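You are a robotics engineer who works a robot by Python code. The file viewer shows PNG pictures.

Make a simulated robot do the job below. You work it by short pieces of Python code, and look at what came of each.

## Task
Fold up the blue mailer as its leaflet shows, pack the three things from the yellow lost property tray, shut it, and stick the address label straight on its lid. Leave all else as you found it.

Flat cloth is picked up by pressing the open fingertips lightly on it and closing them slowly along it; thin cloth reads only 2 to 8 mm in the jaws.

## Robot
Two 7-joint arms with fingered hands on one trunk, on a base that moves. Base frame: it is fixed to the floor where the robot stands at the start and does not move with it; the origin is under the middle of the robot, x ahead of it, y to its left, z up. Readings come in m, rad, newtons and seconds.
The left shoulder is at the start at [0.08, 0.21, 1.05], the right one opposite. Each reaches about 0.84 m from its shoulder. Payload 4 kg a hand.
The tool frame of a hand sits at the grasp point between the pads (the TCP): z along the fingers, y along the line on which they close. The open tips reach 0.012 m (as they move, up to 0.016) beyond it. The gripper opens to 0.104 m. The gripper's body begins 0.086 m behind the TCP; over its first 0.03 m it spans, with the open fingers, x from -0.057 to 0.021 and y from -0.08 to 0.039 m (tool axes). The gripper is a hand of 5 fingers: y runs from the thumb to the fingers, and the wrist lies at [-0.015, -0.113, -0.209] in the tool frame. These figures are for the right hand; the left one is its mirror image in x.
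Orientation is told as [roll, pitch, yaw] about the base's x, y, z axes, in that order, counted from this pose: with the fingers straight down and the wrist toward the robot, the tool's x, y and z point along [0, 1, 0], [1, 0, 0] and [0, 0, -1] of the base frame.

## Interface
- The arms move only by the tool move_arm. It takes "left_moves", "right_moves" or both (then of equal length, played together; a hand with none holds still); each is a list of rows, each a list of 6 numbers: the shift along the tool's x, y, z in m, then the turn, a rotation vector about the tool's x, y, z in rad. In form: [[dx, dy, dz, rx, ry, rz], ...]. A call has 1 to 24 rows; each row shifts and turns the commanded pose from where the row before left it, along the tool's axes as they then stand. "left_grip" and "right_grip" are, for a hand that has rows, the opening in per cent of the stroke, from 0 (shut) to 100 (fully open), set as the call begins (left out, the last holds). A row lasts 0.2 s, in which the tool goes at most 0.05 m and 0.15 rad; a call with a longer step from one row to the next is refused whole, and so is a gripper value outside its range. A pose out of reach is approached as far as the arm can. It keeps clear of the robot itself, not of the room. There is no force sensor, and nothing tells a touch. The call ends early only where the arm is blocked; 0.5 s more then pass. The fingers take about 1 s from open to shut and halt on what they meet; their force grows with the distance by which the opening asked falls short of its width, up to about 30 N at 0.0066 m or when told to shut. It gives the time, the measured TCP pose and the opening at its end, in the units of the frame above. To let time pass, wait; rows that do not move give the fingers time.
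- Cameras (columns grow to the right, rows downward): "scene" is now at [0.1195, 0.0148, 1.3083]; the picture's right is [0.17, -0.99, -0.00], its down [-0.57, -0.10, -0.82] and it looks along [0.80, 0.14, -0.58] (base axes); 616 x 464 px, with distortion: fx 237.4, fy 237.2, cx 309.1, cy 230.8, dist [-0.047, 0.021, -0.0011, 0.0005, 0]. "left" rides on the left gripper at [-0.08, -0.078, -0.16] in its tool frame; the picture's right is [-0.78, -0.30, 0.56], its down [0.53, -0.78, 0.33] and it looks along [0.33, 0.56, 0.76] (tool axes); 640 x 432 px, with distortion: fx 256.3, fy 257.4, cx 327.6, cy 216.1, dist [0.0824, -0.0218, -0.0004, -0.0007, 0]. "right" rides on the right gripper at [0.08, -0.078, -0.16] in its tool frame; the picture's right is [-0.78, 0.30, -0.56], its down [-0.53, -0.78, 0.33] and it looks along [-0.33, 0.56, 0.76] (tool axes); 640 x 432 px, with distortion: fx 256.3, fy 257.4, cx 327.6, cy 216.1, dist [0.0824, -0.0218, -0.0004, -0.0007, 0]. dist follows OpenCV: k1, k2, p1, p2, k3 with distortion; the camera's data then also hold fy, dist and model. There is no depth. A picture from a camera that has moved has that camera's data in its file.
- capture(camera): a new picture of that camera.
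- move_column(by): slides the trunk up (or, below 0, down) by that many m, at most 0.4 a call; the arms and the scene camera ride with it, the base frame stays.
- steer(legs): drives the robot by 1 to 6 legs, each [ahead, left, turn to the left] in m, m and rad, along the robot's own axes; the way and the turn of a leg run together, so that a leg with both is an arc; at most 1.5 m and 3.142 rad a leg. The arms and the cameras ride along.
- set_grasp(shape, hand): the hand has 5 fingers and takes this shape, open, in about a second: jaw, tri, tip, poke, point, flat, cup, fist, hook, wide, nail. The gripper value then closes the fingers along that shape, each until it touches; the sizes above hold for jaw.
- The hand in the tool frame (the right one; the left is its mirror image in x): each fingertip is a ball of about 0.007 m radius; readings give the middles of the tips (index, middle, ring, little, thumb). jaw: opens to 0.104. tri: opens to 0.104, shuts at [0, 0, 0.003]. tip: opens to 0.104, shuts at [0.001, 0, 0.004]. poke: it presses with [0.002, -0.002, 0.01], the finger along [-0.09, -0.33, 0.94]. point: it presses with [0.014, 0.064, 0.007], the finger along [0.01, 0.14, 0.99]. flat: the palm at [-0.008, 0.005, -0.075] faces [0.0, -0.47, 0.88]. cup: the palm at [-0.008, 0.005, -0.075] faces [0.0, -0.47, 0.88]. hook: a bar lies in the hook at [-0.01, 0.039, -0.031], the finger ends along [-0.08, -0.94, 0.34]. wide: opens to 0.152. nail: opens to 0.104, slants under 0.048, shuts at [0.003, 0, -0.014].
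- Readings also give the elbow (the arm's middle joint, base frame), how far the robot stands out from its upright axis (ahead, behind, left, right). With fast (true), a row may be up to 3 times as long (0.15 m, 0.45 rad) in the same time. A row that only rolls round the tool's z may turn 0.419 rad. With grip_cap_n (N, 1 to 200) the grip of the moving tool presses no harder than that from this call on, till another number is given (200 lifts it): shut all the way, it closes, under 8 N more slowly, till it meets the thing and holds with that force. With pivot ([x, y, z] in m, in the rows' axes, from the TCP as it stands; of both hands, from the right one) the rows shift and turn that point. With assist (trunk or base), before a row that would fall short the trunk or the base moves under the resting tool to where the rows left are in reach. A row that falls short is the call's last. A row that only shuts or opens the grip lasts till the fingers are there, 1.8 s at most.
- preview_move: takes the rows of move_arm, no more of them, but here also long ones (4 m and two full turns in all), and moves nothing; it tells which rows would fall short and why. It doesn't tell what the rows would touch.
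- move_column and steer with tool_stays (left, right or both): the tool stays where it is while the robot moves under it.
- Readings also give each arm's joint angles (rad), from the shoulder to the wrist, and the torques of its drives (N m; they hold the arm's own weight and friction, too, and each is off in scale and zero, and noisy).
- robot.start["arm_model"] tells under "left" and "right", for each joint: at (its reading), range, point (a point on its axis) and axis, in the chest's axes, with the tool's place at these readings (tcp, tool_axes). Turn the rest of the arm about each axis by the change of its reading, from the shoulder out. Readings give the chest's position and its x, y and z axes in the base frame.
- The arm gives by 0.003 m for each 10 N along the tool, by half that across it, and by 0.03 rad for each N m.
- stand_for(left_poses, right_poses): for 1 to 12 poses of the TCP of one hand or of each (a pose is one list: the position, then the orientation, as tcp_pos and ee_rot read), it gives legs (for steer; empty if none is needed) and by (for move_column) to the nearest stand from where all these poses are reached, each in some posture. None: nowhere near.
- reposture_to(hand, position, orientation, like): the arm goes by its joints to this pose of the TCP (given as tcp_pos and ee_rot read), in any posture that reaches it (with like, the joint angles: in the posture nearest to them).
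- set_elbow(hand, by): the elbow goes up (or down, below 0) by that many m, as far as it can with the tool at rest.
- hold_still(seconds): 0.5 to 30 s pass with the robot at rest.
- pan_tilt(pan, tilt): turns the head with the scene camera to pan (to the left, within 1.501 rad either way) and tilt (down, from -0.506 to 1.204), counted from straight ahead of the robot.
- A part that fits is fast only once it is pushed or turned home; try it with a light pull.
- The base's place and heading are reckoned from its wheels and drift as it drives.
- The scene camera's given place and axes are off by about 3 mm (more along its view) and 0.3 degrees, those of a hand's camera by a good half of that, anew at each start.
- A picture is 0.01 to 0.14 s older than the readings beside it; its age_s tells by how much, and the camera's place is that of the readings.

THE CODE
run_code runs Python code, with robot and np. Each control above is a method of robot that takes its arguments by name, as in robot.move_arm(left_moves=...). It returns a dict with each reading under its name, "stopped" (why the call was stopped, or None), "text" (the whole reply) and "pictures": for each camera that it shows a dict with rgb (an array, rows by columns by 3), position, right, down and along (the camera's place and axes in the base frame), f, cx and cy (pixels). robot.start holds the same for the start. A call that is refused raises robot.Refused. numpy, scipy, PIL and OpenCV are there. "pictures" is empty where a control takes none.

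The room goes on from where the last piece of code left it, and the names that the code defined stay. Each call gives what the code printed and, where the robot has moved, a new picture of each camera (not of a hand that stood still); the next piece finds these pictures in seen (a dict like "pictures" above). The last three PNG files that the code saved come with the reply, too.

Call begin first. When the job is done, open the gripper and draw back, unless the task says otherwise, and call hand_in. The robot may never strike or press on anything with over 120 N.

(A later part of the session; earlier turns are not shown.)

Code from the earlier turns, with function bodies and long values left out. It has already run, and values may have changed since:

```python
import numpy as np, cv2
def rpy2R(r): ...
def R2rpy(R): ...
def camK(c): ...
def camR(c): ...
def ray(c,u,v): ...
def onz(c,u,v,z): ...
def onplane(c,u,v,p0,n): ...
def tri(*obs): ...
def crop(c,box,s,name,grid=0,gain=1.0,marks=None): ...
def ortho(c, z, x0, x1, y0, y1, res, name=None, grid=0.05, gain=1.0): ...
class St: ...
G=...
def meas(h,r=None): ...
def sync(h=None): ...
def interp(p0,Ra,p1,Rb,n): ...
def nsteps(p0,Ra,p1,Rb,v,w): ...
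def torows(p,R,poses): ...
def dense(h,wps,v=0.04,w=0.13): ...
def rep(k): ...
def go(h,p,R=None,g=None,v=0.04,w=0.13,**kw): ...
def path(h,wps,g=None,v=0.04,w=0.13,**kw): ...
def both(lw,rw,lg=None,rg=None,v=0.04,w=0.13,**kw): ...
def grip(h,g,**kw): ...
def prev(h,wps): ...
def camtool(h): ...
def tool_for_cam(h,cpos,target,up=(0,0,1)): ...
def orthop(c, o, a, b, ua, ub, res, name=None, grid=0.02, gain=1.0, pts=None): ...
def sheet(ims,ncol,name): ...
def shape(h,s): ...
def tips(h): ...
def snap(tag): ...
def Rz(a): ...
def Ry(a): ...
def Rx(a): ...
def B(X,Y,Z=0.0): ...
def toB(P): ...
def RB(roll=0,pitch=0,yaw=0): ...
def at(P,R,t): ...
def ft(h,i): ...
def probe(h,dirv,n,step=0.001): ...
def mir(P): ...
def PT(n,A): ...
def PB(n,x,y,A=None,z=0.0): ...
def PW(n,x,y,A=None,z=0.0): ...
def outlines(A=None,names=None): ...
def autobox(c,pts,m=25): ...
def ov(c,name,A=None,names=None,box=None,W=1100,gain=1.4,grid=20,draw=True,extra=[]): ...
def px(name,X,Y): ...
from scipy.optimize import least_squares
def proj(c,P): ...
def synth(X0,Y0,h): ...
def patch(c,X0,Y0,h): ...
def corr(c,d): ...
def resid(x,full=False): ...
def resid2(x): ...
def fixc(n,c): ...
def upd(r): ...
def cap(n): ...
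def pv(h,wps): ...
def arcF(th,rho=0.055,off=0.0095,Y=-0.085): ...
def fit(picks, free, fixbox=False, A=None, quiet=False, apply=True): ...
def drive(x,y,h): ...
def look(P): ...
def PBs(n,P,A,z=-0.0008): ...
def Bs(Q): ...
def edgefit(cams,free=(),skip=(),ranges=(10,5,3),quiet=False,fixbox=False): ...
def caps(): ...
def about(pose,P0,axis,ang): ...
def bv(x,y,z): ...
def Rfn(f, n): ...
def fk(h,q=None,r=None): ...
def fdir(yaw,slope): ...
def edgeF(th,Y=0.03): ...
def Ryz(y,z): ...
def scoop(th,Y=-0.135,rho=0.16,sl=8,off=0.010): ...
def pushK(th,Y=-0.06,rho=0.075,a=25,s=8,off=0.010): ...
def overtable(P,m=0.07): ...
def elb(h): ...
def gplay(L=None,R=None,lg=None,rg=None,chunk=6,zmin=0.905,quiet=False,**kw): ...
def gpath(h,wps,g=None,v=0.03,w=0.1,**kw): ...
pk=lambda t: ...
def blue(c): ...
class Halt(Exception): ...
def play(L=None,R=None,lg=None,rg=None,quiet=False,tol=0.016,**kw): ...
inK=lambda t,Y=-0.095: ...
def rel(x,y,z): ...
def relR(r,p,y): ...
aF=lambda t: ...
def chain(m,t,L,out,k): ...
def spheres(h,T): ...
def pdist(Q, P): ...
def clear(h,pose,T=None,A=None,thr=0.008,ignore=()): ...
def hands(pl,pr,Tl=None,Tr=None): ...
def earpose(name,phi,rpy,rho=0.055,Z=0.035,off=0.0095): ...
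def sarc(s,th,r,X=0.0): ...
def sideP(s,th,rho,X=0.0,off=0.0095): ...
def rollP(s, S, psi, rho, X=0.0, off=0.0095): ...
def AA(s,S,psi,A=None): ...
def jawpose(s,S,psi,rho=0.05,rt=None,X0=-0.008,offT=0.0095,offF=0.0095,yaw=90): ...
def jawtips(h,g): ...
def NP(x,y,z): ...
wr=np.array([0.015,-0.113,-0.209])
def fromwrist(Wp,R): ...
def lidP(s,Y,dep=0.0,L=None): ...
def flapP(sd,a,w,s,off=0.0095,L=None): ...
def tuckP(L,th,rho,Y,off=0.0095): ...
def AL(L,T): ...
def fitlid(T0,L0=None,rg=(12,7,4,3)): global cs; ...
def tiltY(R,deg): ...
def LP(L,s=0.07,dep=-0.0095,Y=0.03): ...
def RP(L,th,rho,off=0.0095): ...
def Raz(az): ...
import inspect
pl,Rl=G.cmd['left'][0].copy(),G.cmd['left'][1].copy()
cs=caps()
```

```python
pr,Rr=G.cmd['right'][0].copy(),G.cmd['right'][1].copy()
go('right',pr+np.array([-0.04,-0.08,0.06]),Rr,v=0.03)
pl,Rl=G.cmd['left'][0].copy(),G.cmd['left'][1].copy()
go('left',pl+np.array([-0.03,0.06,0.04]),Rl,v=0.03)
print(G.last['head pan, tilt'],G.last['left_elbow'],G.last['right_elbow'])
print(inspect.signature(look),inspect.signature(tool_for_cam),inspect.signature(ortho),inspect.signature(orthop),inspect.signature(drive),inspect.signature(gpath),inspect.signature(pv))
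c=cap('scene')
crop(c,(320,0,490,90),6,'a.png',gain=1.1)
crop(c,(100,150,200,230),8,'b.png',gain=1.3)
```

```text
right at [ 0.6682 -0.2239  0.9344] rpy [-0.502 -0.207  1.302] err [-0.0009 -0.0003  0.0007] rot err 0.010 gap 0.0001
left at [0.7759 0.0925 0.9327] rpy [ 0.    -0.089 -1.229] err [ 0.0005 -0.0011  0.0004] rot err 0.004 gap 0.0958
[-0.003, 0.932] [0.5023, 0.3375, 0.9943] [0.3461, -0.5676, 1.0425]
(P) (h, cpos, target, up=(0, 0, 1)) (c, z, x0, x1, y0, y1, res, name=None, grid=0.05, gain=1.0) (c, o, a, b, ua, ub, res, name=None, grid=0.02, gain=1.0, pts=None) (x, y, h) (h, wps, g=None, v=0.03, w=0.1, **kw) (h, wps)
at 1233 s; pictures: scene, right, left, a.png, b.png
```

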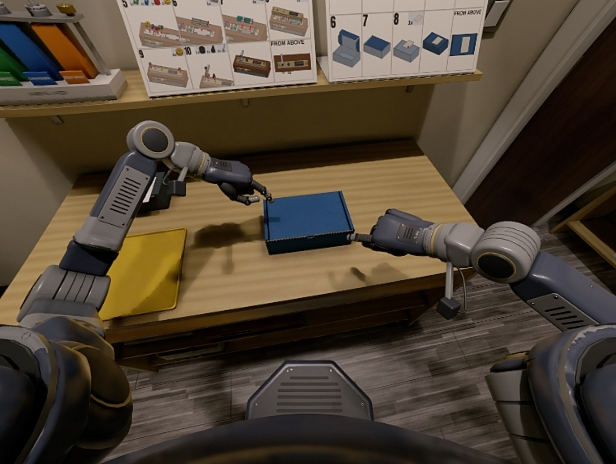

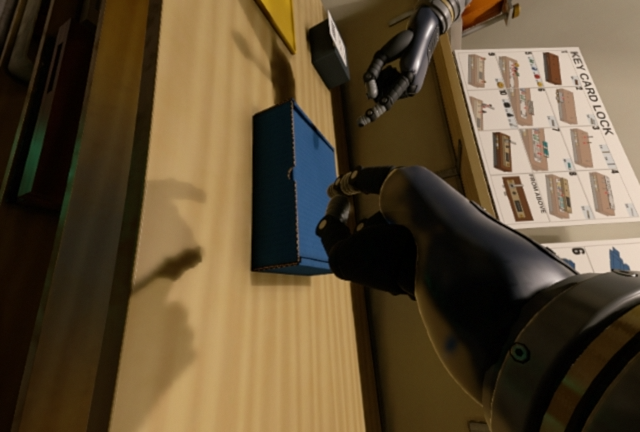

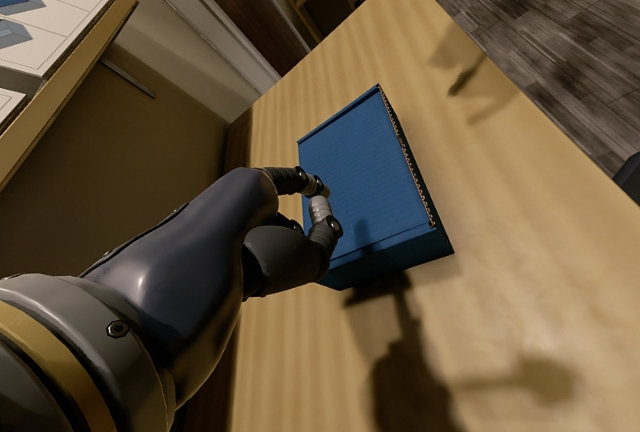

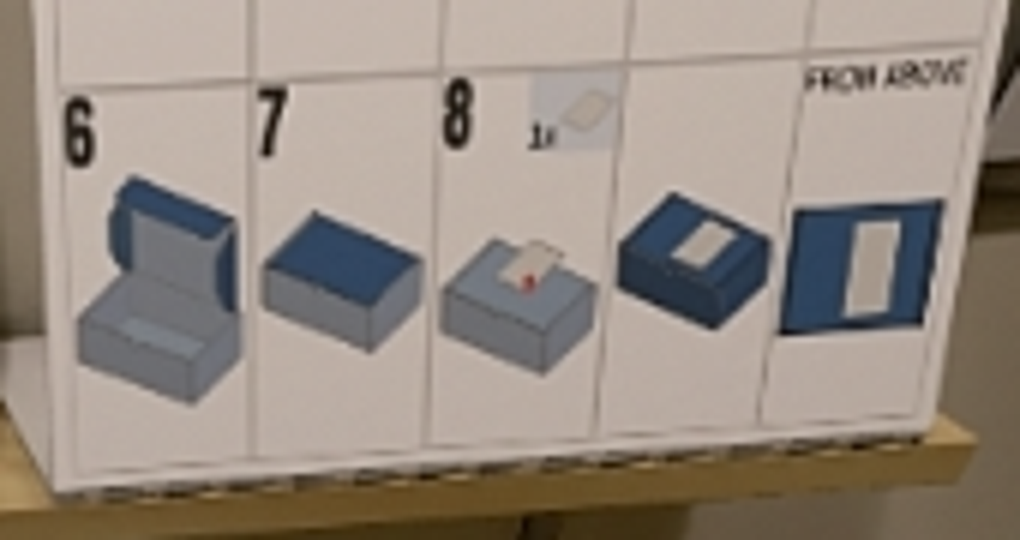

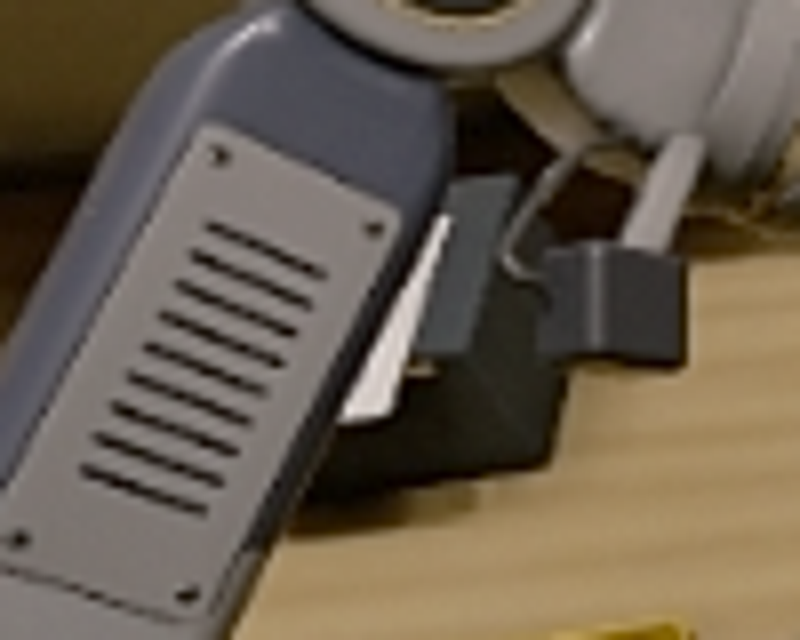

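```python
wps=[(np.array([0.77,0.20,0.96]),rpy2R([0,0,-0.7])),(np.array([0.78,0.42,0.96]),rpy2R([0,0,0.1]))]
print(pv('left',wps))
gpath('left',wps)
shape('left','tip')
look(np.array([0.9,0.47,0.86]))
cs=caps()
print(G.last['left_elbow'],G.last['left_joint angles'])
```

```text
every row is in reach
left at [0.7785 0.4166 0.9595] rpy [-0.001  0.005  0.097] err [-0.0015 -0.0034 -0.0005] rot err 0.006 gap 0.0958
  elbow [0.4052, 0.397, 1.0207]
[0.4052, 0.397, 1.0207] [1.25, 1.157, -0.93, 1.412, 1.019, -1.426, -0.051]
at 1240 s; pictures: scene, left
```

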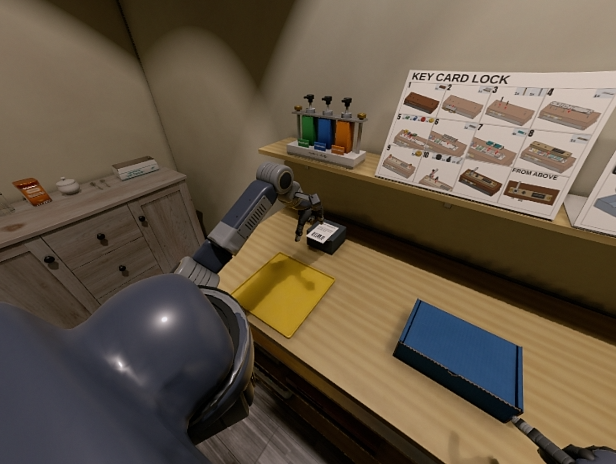

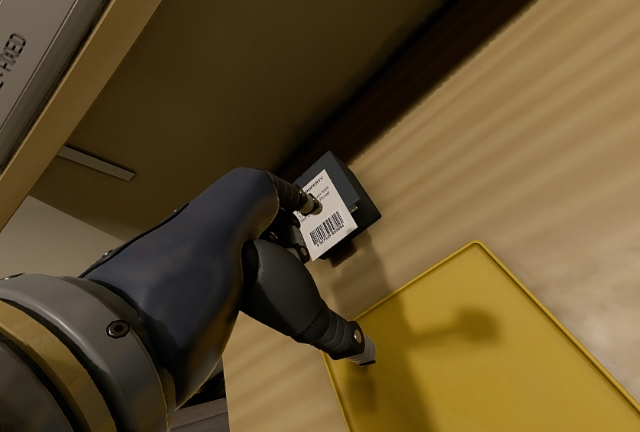

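```python
V=[cs[1]]; S0=cs[0]
gpath('left',[(np.array([0.83,0.55,0.95]),rpy2R([0,0,0.1]))])
V.append(cap('left'))
crop(V[-1],(300,60,600,330),4,'a.png',grid=20,gain=1.4)
print(G.last['left_elbow'],G.last['left_joint angles'])
```

```text
left at [0.8309 0.5477 0.949 ] rpy [0.002 0.008 0.095] err [ 0.0009 -0.0023 -0.001 ] rot err 0.010 gap 0.0968
  elbow [0.4694, 0.3951, 1.0777]
[0.4694, 0.3951, 1.0777] [1.038, 1.377, -0.817, 0.611, 1.145, -1.243, -0.539]
at 1244 s; pictures: scene, left, a.png
```

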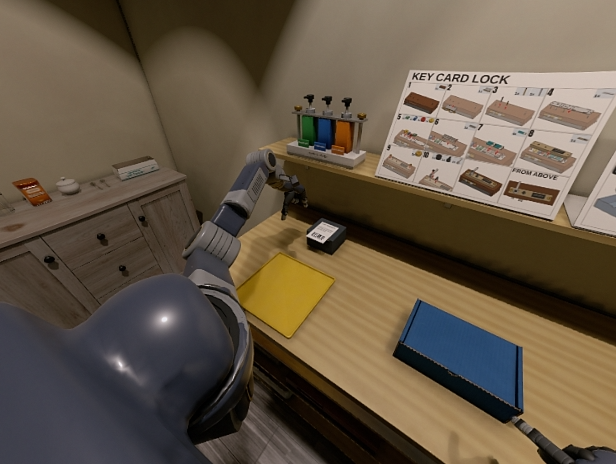

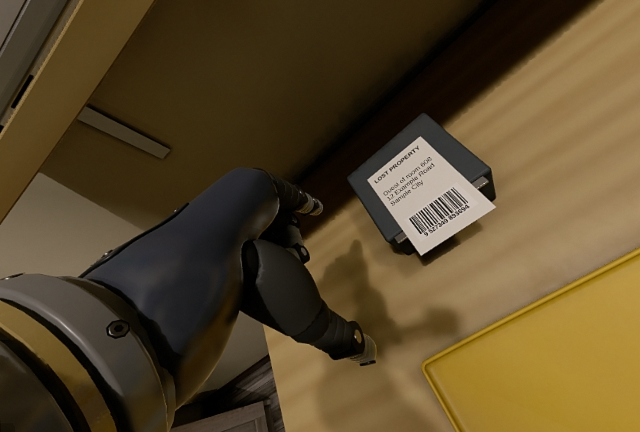

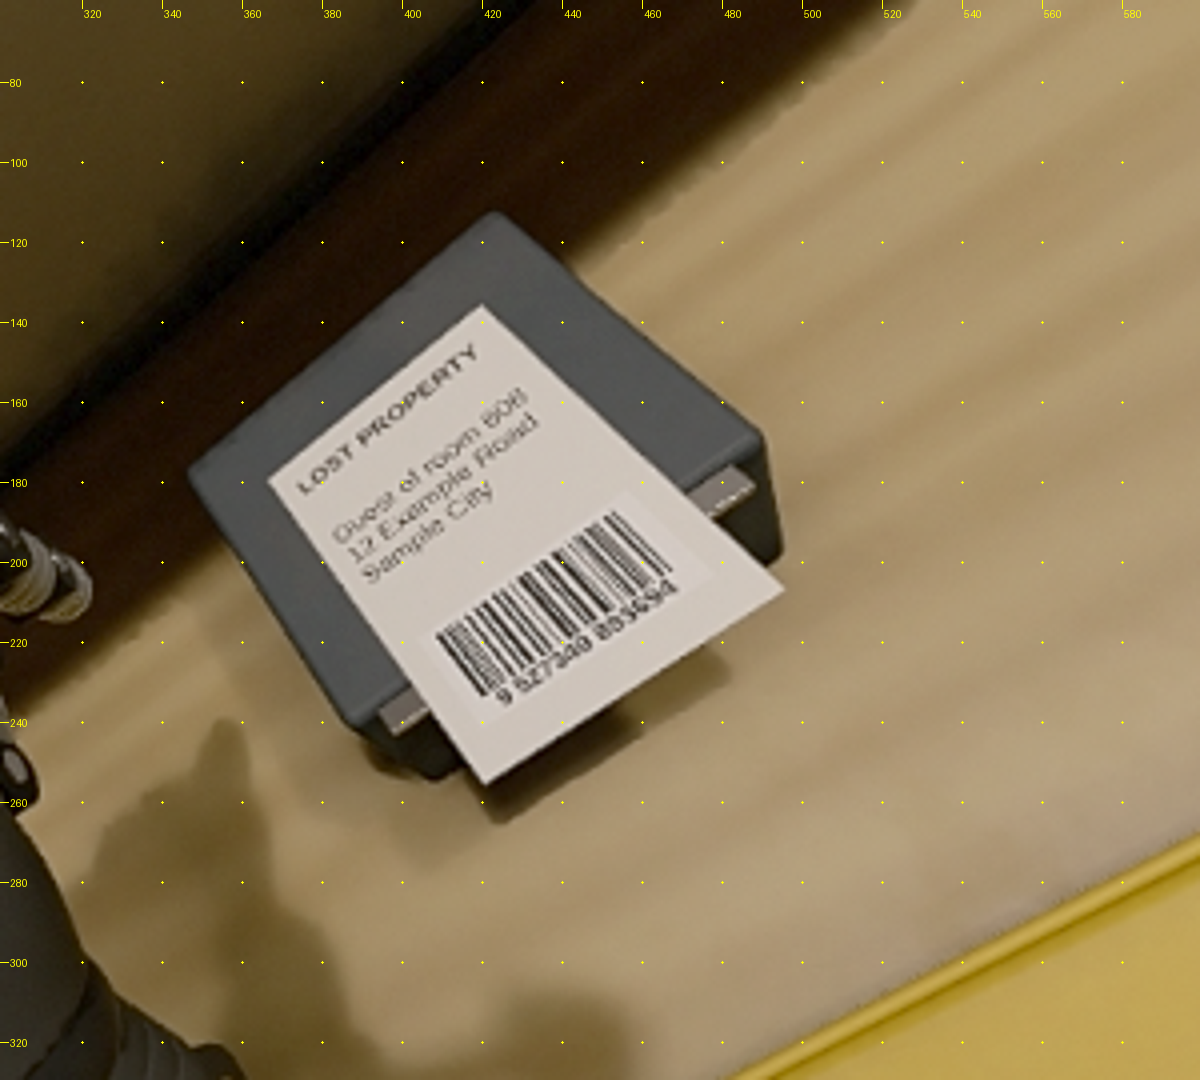

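```python
am=robot.start['arm_model']['left']
print(type(am), am.keys() if hasattr(am,'keys') else '')
js=am['joints'] if 'joints' in am else am
print(js)
c=V[-1]
for z in (0.83,0.84,0.85,0.86):
    P=[onz(c,u,v,z) for u,v in [(366.3,179.8),(420,135.5),(495.7,206.7),(421,255.7)]]
    print(z,np.round(P,4).tolist(),[round(np.linalg.norm(P[i]-P[(i+1)%4]),4) for i in range(4)])
crop(V[0],(270,130,400,280),7,'a.png',grid=10,gain=1.4)
crop(cap('scene'),(290,205,360,265),14,'b.png',grid=10,gain=1.4); S1=G.pics['scene']
```

```text
<class 'dict'> dict_keys(['at', 'range', 'point', 'axis', 'slides', 'tcp', 'tool_axes'])
{'at': [1.18735, 1.29154, -0.6175, 2.05774, 1.27025, -2.01202, 0.48869], 'range': [[-1.8675, 1.8675], [-1.15192, 2.16421], [-2.56563, 2.56563], [0.03491, 2.56563], [-2.86234, 2.86234], [-2.00713, 2.00713], [-3.00197, 3.00197]], 'point': [[0.0776, 0.2102, 0.0702], [0.0777, 0.2102, 0.0002], [0.1102, 0.2904, -0.0245], [0.1734, 0.4778, -0.098], [0.1976, 0.4214, -0.0215], [0.2749, 0.3348, 0.1463], [0.3171, 0.3348, 0.0905]], 'axis': [[-0.0021, 0.0002, 1.0], [0.9274, -0.3741, 0.0021], [-0.3602, -0.8914, 0.2751], [0.6977, -0.4531, -0.5549], [-0.3788, 0.4242, -0.8226], [-0.3743, -0.8831, -0.283], [-0.6037, 0.0003, 0.7972]], 'slides': [False, False, False, False, False, False, False], 'tcp': [0.3888, 0.3198, -0.0627], 'tool_axes': [[0.0, 1.0, -0.0004], [1.0, 0.0, 0.0023], [0.0023, -0.0004, -1.0]]}
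0.83 [[0.97, 0.5303, 0.83], [0.9862, 0.447, 0.83], [0.8625, 0.4238, 0.83], [0.8459, 0.506, 0.83]] [np.float64(0.0849), np.float64(0.1258), np.float64(0.0838), np.float64(0.1265)]
0.84 [[0.9626, 0.5278, 0.84], [0.9781, 0.4474, 0.84], [0.8589, 0.4251, 0.84], [0.8429, 0.5043, 0.84]] [np.float64(0.0819), np.float64(0.1214), np.float64(0.0808), np.float64(0.122)]
0.85 [[0.9551, 0.5253, 0.85], [0.9701, 0.4479, 0.85], [0.8552, 0.4263, 0.85], [0.8398, 0.5027, 0.85]] [np.float64(0.0788), np.float64(0.1169), np.float64(0.0779), np.float64(0.1175)]
0.86 [[0.9477, 0.5228, 0.86], [0.9621, 0.4483, 0.86], [0.8516, 0.4276, 0.86], [0.8368, 0.501, 0.86]] [np.float64(0.0758), np.float64(0.1124), np.float64(0.0749), np.float64(0.113)]
at 1246 s; pictures: a.png, b.png
```

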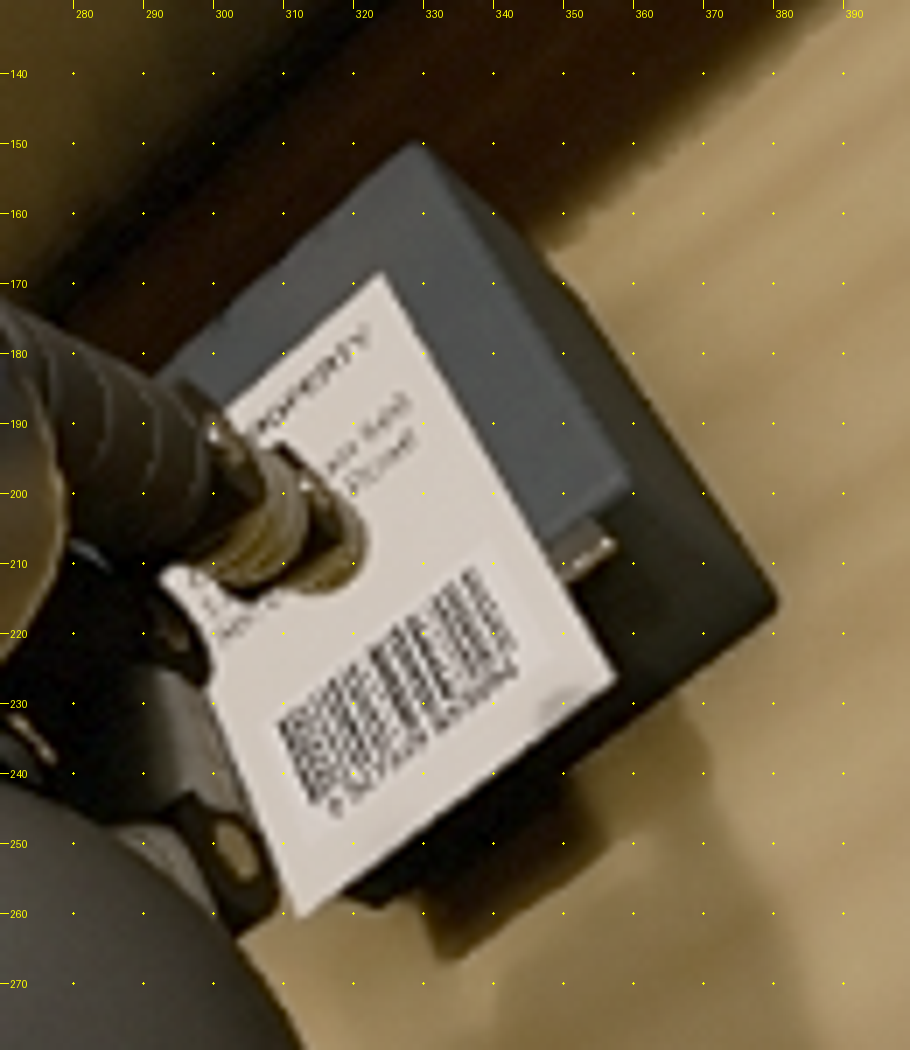

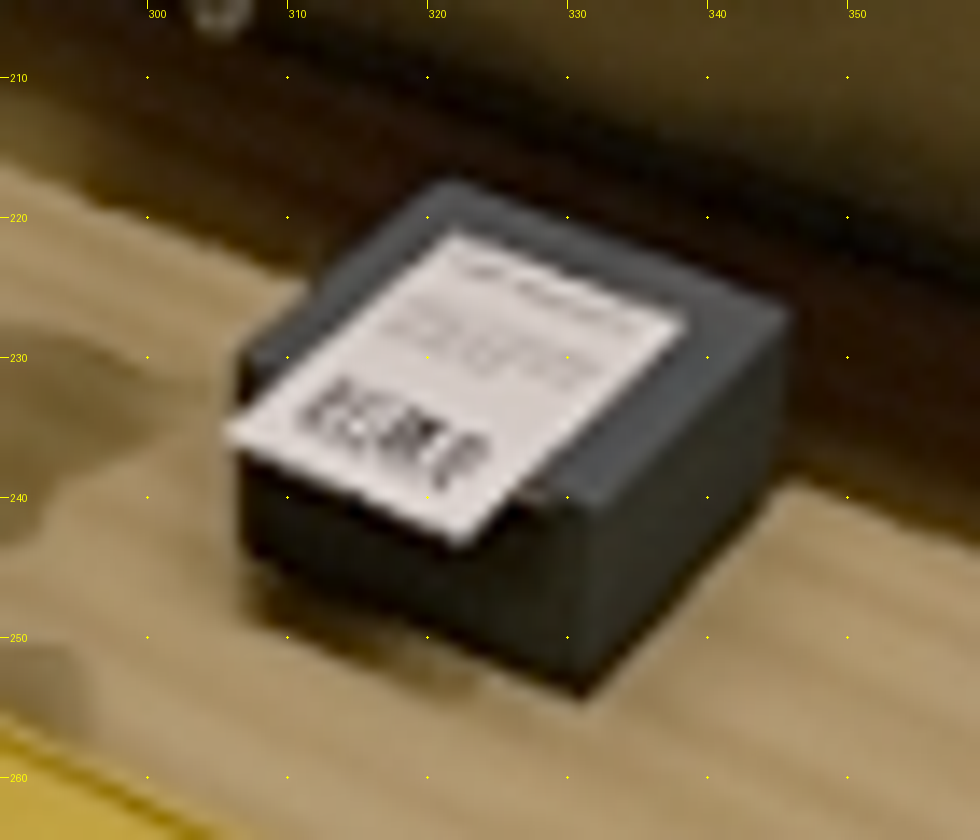

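```python
c0,c1=V
print(tri((c0,324,168.2),(c1,420,135.5)))
print(tri((c0,357.8,226.7),(c1,495.7,206.7)))
print(tri((c0,312.3,260.8),(c1,421,255.7)))
print('with scene')
print(tri((c0,324,168.2),(c1,420,135.5),(S1,338.7,227.6)))
print(tri((c0,357.8,226.7),(c1,495.7,206.7),(S1,322.3,243.8)))
print(tri((c0,312.3,260.8),(c1,421,255.7),(S1,305.2,235.3)))
print(tri((c1,366.3,179.8),(S1,322,220.7)))
print('disp')
print(tri((c0,359.5,199),(c1,490.5,168.5)))
print(tri((c0,329,149.5),(c1,423,111.5)))
print(tri((c0,381,216),(c1,495.5,197.5)))
print('bar',tri((c0,357.7,207.8),(c1,488.3,180.7)))
print(onz(c0,381,216,0.7805),onz(c1,495.5,197.5,0.7805),onz(c1,407,255,0.7805))
```

```text
(array([0.9619, 0.4482, 0.861 ]), [0.0005, 0.0005])
(array([0.8518, 0.4275, 0.8592]), [0.0001, 0.0001])
(array([0.8365, 0.5006, 0.862 ]), [0.0003, 0.0003])
with scene
(array([0.9661, 0.4484, 0.8572]), [0.0015, 0.0014, 0.0018])
(array([0.8535, 0.4278, 0.8539]), [0.0017, 0.001, 0.0013])
(array([0.8371, 0.5011, 0.86  ]), [0.0007, 0.0004, 0.0004])
(array([0.9484, 0.5219, 0.8618]), [0.0018, 0.0018])
disp
(array([0.8866, 0.4138, 0.8586]), [0.0005, 0.0005])
(array([0.9916, 0.4331, 0.8578]), [0.0001, 0.0001])
(array([0.887 , 0.4137, 0.7898]), [0.0001, 0.0001])
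bar (array([0.8774, 0.4204, 0.857 ]), [0.0005, 0.0005])
[0.8921 0.416  0.7805] [0.8905 0.4125 0.7805] [0.8688 0.5298 0.7805]
at 1246 s; pictures: none, as the robot has not moved
```

```python
from scipy.spatial.transform import Rotation as Rot_
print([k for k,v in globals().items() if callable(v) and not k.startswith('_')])
print(G.last['left_fingertips'], G.last['left_shape'])
pl,Rl=meas('left')
print(np.round((np.array(G.last['left_fingertips'])-pl)@Rl,4))
print(wr)
def RU(yaw,tilt=0.0,roll=0.0):
    # palm-up: tool z along heading yaw, pitched down by tilt(deg); tool y down
    u=np.array([np.cos(yaw),np.sin(yaw),0]); up=np.array([0,0,1.0]); t=tilt*np.pi/180
    z=u*np.cos(t)-up*np.sin(t); y=-up*np.cos(t)-u*np.sin(t); x=np.cross(y,z)
    return np.column_stack([x,y,z])@Rot_.from_rotvec([0,0,roll*np.pi/180]).as_matrix()
print(RU(0.187))
ax_t=np.array([0,0.6037,0.7972])
W0=np.array([0.60,0.38,1.12])
Ra=rpy2R([0,-0.25,0.187]); print('roll axis',Ra@ax_t, RU(0.187,2)@ax_t)
```

```text
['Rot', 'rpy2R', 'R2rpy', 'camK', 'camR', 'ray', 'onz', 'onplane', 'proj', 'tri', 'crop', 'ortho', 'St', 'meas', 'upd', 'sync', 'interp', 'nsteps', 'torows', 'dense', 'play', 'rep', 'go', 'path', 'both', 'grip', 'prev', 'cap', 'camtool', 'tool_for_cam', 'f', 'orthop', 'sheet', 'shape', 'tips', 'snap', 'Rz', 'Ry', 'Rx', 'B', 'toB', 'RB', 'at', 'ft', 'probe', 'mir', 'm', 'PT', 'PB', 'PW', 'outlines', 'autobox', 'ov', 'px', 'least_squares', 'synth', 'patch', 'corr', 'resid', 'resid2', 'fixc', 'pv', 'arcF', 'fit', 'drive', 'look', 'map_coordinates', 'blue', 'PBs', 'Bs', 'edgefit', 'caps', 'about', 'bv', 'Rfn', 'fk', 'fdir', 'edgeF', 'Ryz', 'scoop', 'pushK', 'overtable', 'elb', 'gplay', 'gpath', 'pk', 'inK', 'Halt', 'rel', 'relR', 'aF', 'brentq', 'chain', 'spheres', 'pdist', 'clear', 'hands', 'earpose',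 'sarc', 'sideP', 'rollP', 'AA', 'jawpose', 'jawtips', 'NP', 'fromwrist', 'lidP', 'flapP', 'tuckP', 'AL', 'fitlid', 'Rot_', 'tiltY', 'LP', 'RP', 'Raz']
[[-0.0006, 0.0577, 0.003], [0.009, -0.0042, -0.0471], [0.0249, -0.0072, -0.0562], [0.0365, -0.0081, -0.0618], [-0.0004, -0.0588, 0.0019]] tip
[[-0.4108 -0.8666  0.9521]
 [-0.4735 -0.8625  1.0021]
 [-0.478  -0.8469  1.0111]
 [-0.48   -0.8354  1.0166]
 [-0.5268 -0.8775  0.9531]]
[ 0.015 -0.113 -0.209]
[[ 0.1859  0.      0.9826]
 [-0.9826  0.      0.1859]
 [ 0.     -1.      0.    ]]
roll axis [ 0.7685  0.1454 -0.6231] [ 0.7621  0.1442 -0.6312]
at 1246 s; pictures: none, as the robot has not moved
```

```python
p0=fromwrist(W0,Ra); print(p0)
p0=p0[0] if isinstance(p0,tuple) else p0
gpath('left',[(p0,Ra)],g=25)
print(G.last['left_joint angles'])
axb=Ra@ax_t
def rollw(a):
    R=Rot_.from_rotvec(axb*a).as_matrix()@Ra
    return (W0-R@wr,R)
for sg in (1,-1):
    wps=[rollw(sg*a) for a in np.linspace(0,np.pi,7)[1:]]
    try: print(sg,pv('left',wps))
    except Exception as e: print(sg,'ERR',e)
print(rollw(np.pi))
```

```text
(array([0.7612, 0.3952, 0.9455]), array([[-0.1859,  0.952 ,  0.2431],
       [ 0.9826,  0.1801,  0.046 ],
       [ 0.    ,  0.2474, -0.9689]]))
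left at [0.759  0.3908 0.9471] rpy [ 0.002 -0.252  0.193] err [-0.0022 -0.0044  0.0016] rot err 0.007 gap 0.0259
  elbow [0.3521, 0.3548, 0.9502]
[1.424, 0.869, -0.974, 1.758, 0.803, -1.246, 0.049]
1 every row is in reach
-1 every row is in reach
(array([0.7998, 0.4331, 1.0019]), array([[ 0.1859, -0.0241,  0.9823],
       [-0.9826, -0.0046,  0.1859],
       [ 0.    , -0.9997, -0.0245]]))
at 1250 s; pictures: scene, left
```

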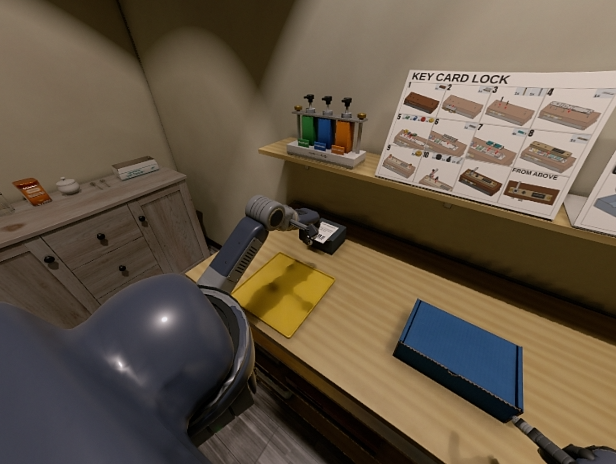

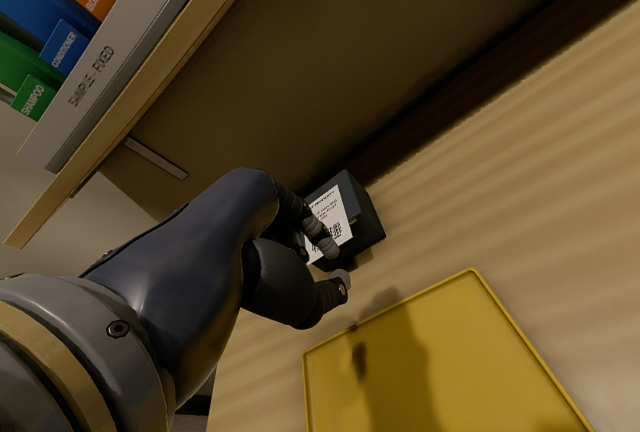

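```python
box_before=list(G.box)
drive(0.235,0.10,0.06)
sync()
print(G.last['robot x, y, heading'],meas('left')[0],meas('right')[0])
W0=np.array([0.58,0.41,1.10])
gpath('left',[rollw(0)])
print(G.last['left_joint angles'])
wps=[rollw(a) for a in np.linspace(0,np.pi,7)[1:]]
print(pv('left',wps))
```

```text
[0.2359, 0.0985, 0.062]
[0.2359, 0.0985, 0.062] [0.7111 0.5826 0.9463] [ 0.6425 -0.0347  0.9346]
left at [0.7438 0.4268 0.9255] rpy [ 0.003 -0.248  0.187] err [0.0026 0.0016 0.    ] rot err 0.004 gap 0.027
  elbow [0.3542, 0.5014, 0.9253]
[1.161, 0.749, -1.136, 1.969, 0.424, -1.344, 0.433]
every row is in reach
at 1254 s; pictures: scene, right, left
```

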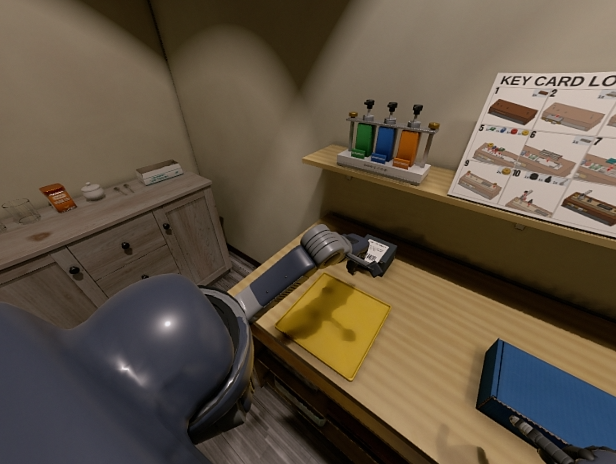

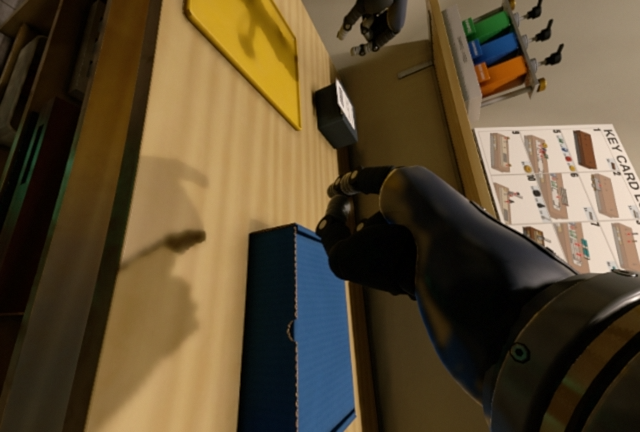

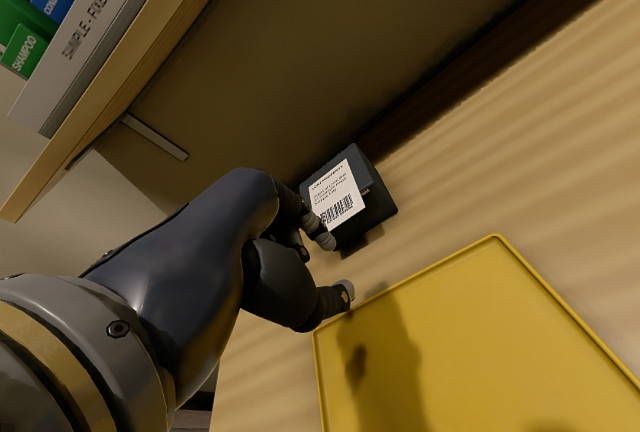

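```python
V2=cap('left')
gpath('left',wps[:3]); print(G.last['left_joint angles'])
gpath('left',wps[3:]); print(G.last['left_joint angles'])
V3=cap('left')
```

```text
left at [0.745  0.4781 0.9427] rpy [ 1.007  0.389 -0.848] err [0.0004 0.0002 0.0008] rot err 0.004 gap 0.027
  elbow [0.3416, 0.5896, 1.0433]
[1.292, 1.211, -1.532, 1.972, 0.592, -1.114, -0.695]
left at [0.7813 0.4633 0.9811] rpy [-0.157  1.547 -3.115] err [ 0.0015  0.0002 -0.0008] rot err 0.005 gap 0.027
  elbow [0.3729, 0.5943, 1.2129]
[1.211, 1.758, -1.906, 1.972, 0.623, -0.778, -1.703]
at 1264 s; pictures: scene, left
```

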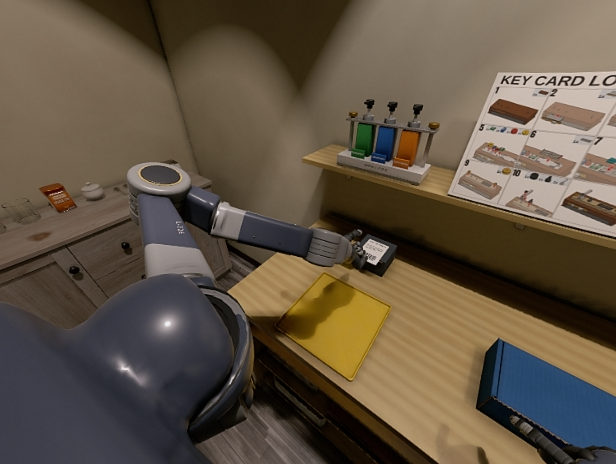

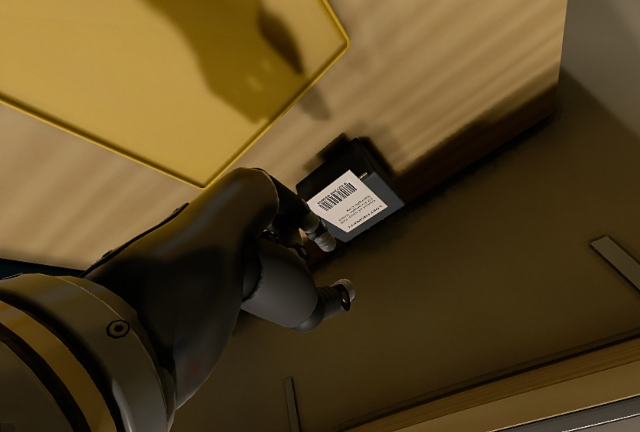

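```python
import cv2
def labelquad(c,seed=None,thr=None,show=None):
    im=c['rgb'].astype(float)
    mn=im.min(2); mx=im.max(2)
    m=((mn>(thr or 125))&((mx-mn)<0.28*mx)).astype(np.uint8)
    m=cv2.morphologyEx(m,cv2.MORPH_CLOSE,np.ones((5,5),np.uint8))
    cnts,_=cv2.findContours(m,cv2.RETR_EXTERNAL,cv2.CHAIN_APPROX_NONE)
    if seed is not None:
        cnts=[k for k in cnts if cv2.pointPolygonTest(k,(float(seed[0]),float(seed[1])),True)>-6]
    k=max(cnts,key=cv2.contourArea)
    return k[:,0,:]
LF=np.array([0.8442,0.4641,0.860]); lyaw=0.187; lu=np.array([np.cos(lyaw),np.sin(lyaw),0]); lv=np.array([-lu[1],lu[0],0])
gpath('left',[(LF-0.05*lu+np.array([0,0,0.05]),RU(lyaw))],g=25)
V4=cap('left')
print(G.last['left_joint angles'])
crop(V4,(260,100,480,330),5,'a.png',grid=10,gain=1.4)
crop(V3,(280,130,420,260),8,'b.png',grid=10,gain=1.4)
crop(V2,(280,130,420,260),8,'c.png',grid=10,gain=1.4)
```

```text
left at [0.7962 0.456  0.9104] rpy [ 0.313  1.569 -2.64 ] err [0.0011 0.0012 0.0004] rot err 0.002 gap 0.027
  elbow [0.3919, 0.5959, 1.1357]
[1.147, 1.499, -2.012, 1.852, 0.318, -0.798, -1.621]
at 1265 s; pictures: scene, left, a.png, b.png, c.png
```

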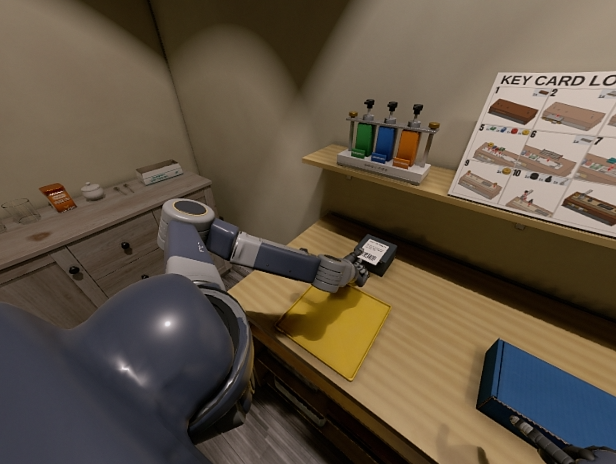

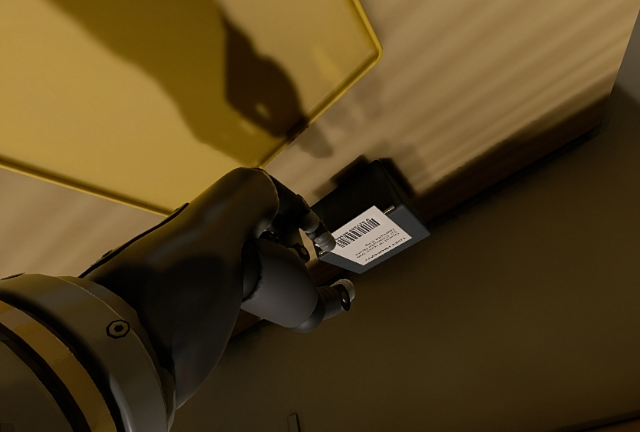

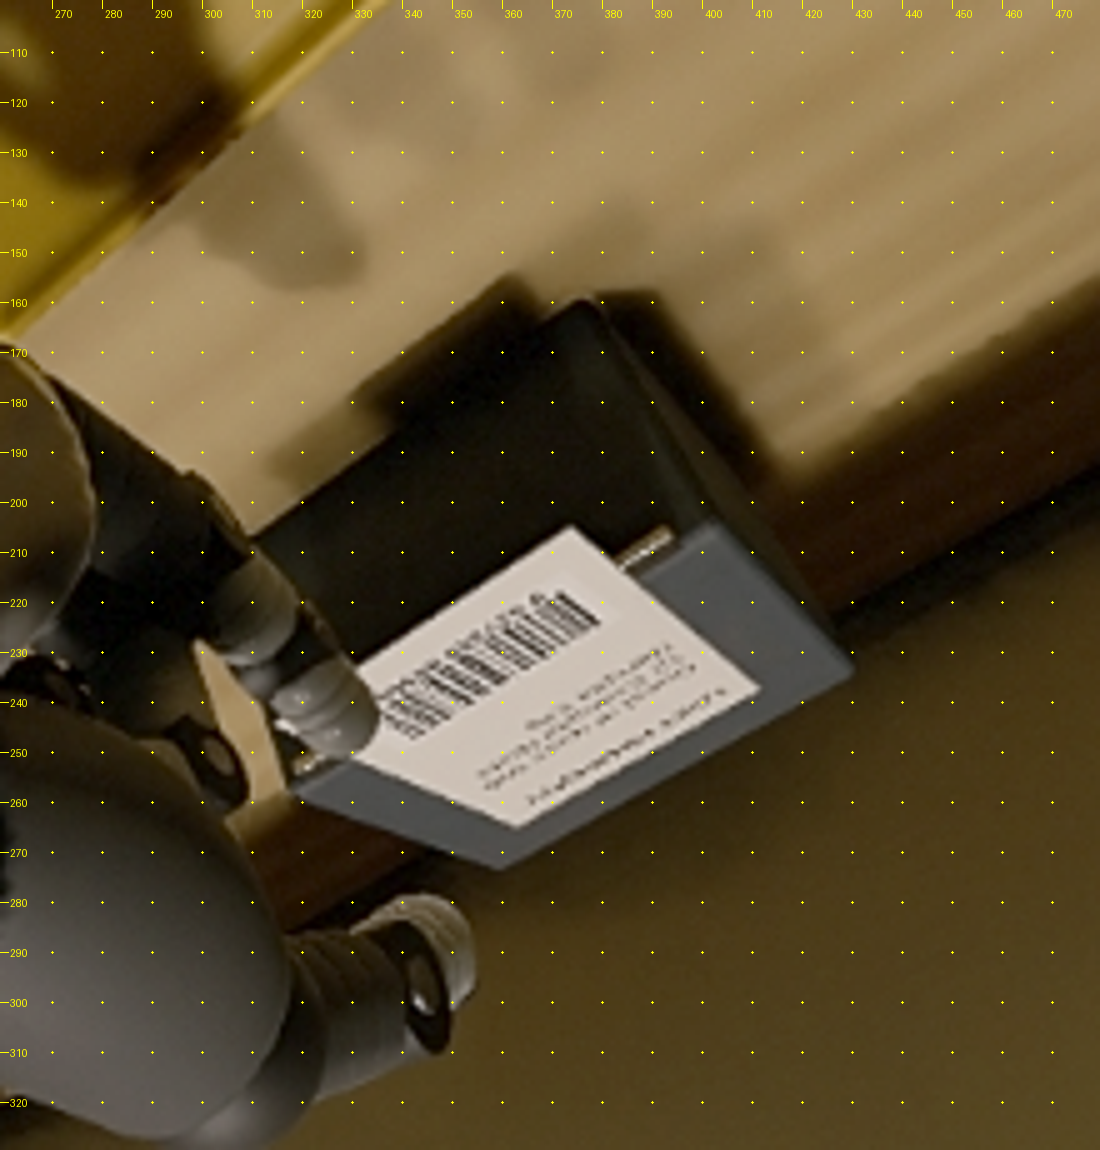

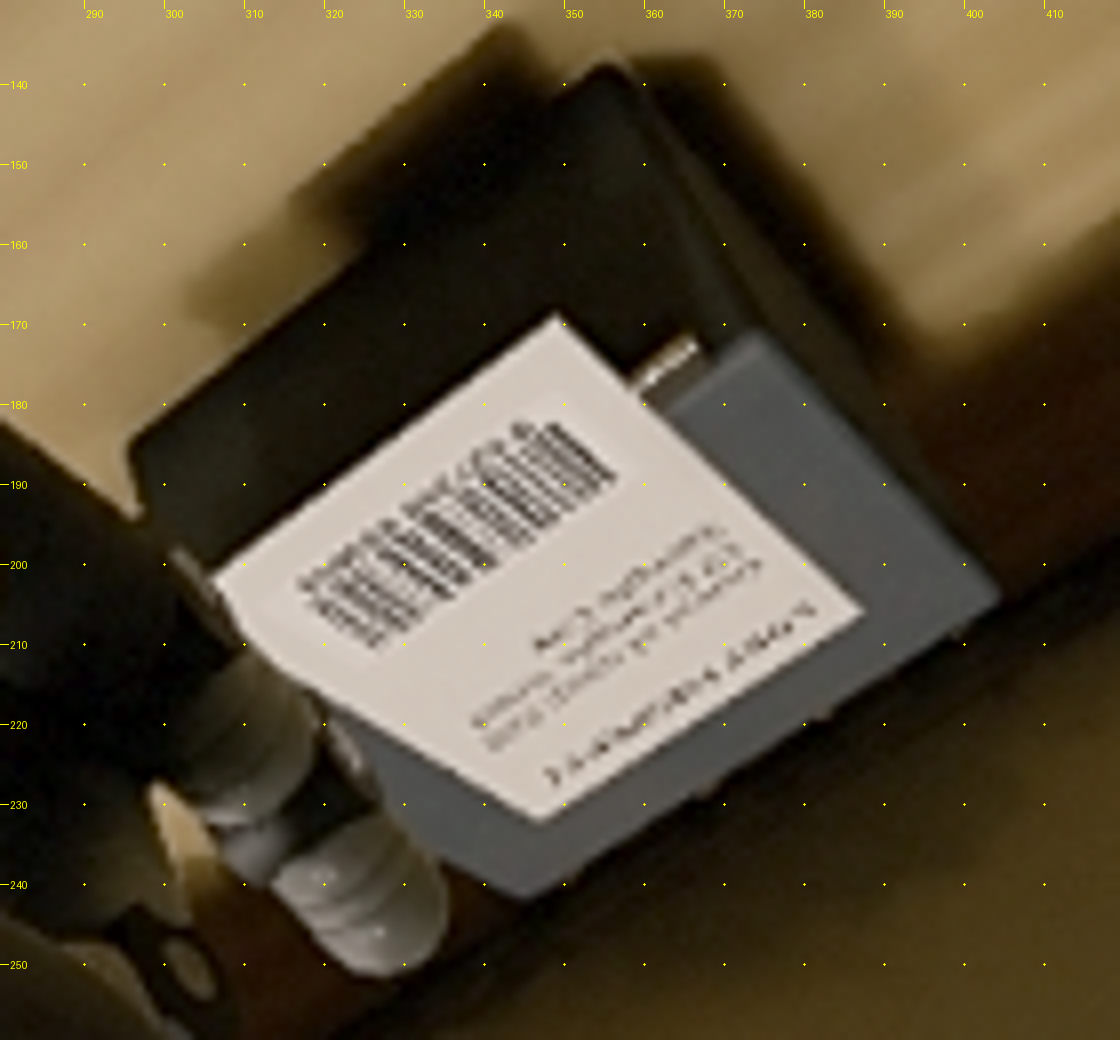

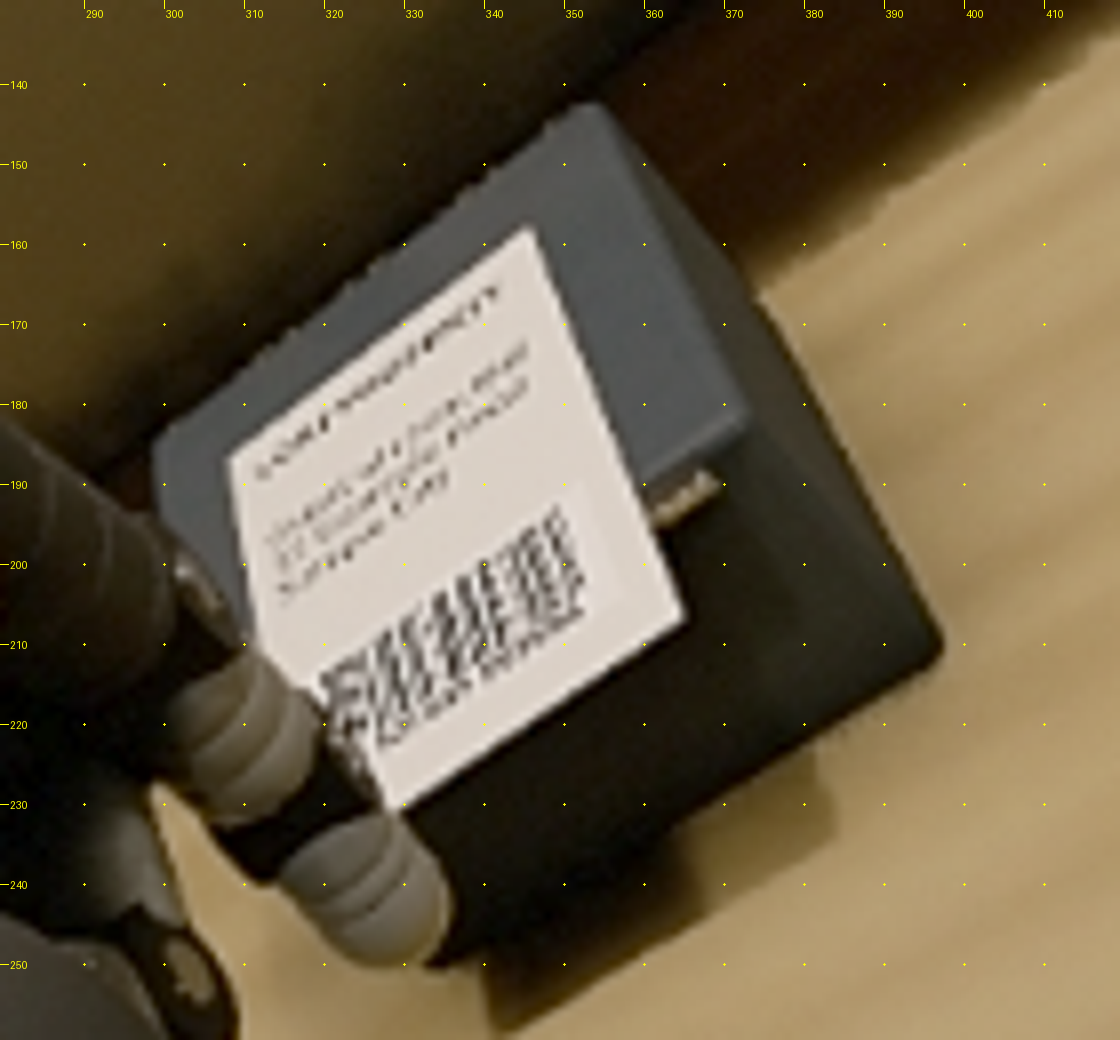

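```python
LL,LW=0.1125,0.075
def labcorners(p,R,L=LL,W=LW):
    # p: front-end midpoint; R cols: along, left, normal
    return {'FL':p+R@np.array([0,W/2,0]),'FR':p+R@np.array([0,-W/2,0]),'BL':p+R@np.array([L,W/2,0]),'BR':p+R@np.array([L,-W/2,0])}
def fitlab(obs,x0,flat=True,size=False):
    def un(x):
        R=Rot_.from_euler('ZYX',[x[3],0 if flat else x[4],0 if flat else x[5]]).as_matrix()
        return labcorners(x[:3],R,*( (x[6],x[7]) if size else (LL,LW)))
    def res(x):
        C=un(x); r=[]
        for c,k,u,v in obs:
            r+=list(np.ravel(proj(c,C[k]))[:2]-np.array([u,v]))
        return np.array(r+list(1e-3*(x-x0)))
    s=least_squares(res,x0,x_scale=0.01)
    print('fit',np.round(s.x,4),'res',np.round(s.fun[:-len(x0)],1))
    return s.x
obs=[(V4,'FL',373.8,204.5),(V4,'BL',411.8,237.3),(V4,'BR',363,265.3),
     (V3,'FL',349,168.4),(V3,'BL',387.7,205.9),(V3,'BR',347,232.5),
     (V2,'BL',307.7,186.6),(V2,'BR',345.7,157.5),(V2,'FR',365.2,206.9)]
x0=np.array([*LF,lyaw,0,0,LL,LW])
x=fitlab(obs,x0); x2=fitlab(obs,x0,size=True); x3=fitlab(obs,x0,flat=False,size=True)
print(G.last['left_fingertips'])
```

```text
fit [0.8484 0.4678 0.8522 0.192  0.     0.     0.1125 0.075 ] res [ 0.   1.5 -1.5 -0.2  0.2 -1.2  0.8  3.2 -0.9  0.7  0.6 -0.5  1.   1.7 -0.4  2.6 -1.3  0.8]
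fit [0.8463 0.4668 0.8519 0.193  0.     0.     0.1182 0.0785] res [-0.1 -0.2  0.2 -0.2 -0.  -0.2  0.5  1.5  0.6  1.   0.5  0.7  0.3  1.   0.4  0.6  0.9  1. ]
fit [ 0.8455  0.4667  0.8528  0.1912  0.0084 -0.0154  0.1192  0.0787] res [-0.1 -0.4 -0.1 -0.5  0.1  0.2  0.4  1.3  0.5  0.7  0.6  1.   0.6  1.2  0.3  0.3  0.4  0.8]
[[-0.0001, 0.0203, 0.0045], [0.0096, -0.0037, -0.047], [0.025, -0.0073, -0.0549], [0.0348, -0.0083, -0.0627], [0.0005, -0.0211, 0.0032]]
at 1265 s; pictures: none, as the robot has not moved
```

```python
LF=x2[:3].copy(); lyaw=0.191; lu=np.array([np.cos(lyaw),np.sin(lyaw),0]); lv=np.array([-lu[1],lu[0],0])
gpath('left',[(LF-0.03*lu-0.06*lv+np.array([0,0,0.06]),RU(lyaw))])
V5=cap('left')
gpath('left',[(LF-0.04*lu-0.05*lv+np.array([0,0,0.015]),RU(lyaw))])
V6=cap('left')
print(G.last['left_joint angles'])
crop(V5,(320,130,500,290),6,'a.png',grid=10,gain=1.4)
crop(V6,(320,170,500,330),6,'b.png',grid=10,gain=1.4)
```

```text
left at [0.8294 0.4034 0.9113] rpy [ 0.084  1.567 -2.871] err [ 0.0012  0.0012 -0.0006] rot err 0.006 gap 0.027
  elbow [0.4508, 0.5718, 1.1258]
left at [0.816  0.4107 0.8658] rpy [ 0.03   1.568 -2.925] err [-0.0005  0.0006 -0.0011] rot err 0.005 gap 0.027
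  elbow [0.4338, 0.5719, 1.0915]
[0.981, 1.353, -2.037, 1.742, 0.199, -0.888, -1.545]
at 1267 s; pictures: scene, left, a.png, b.png
```

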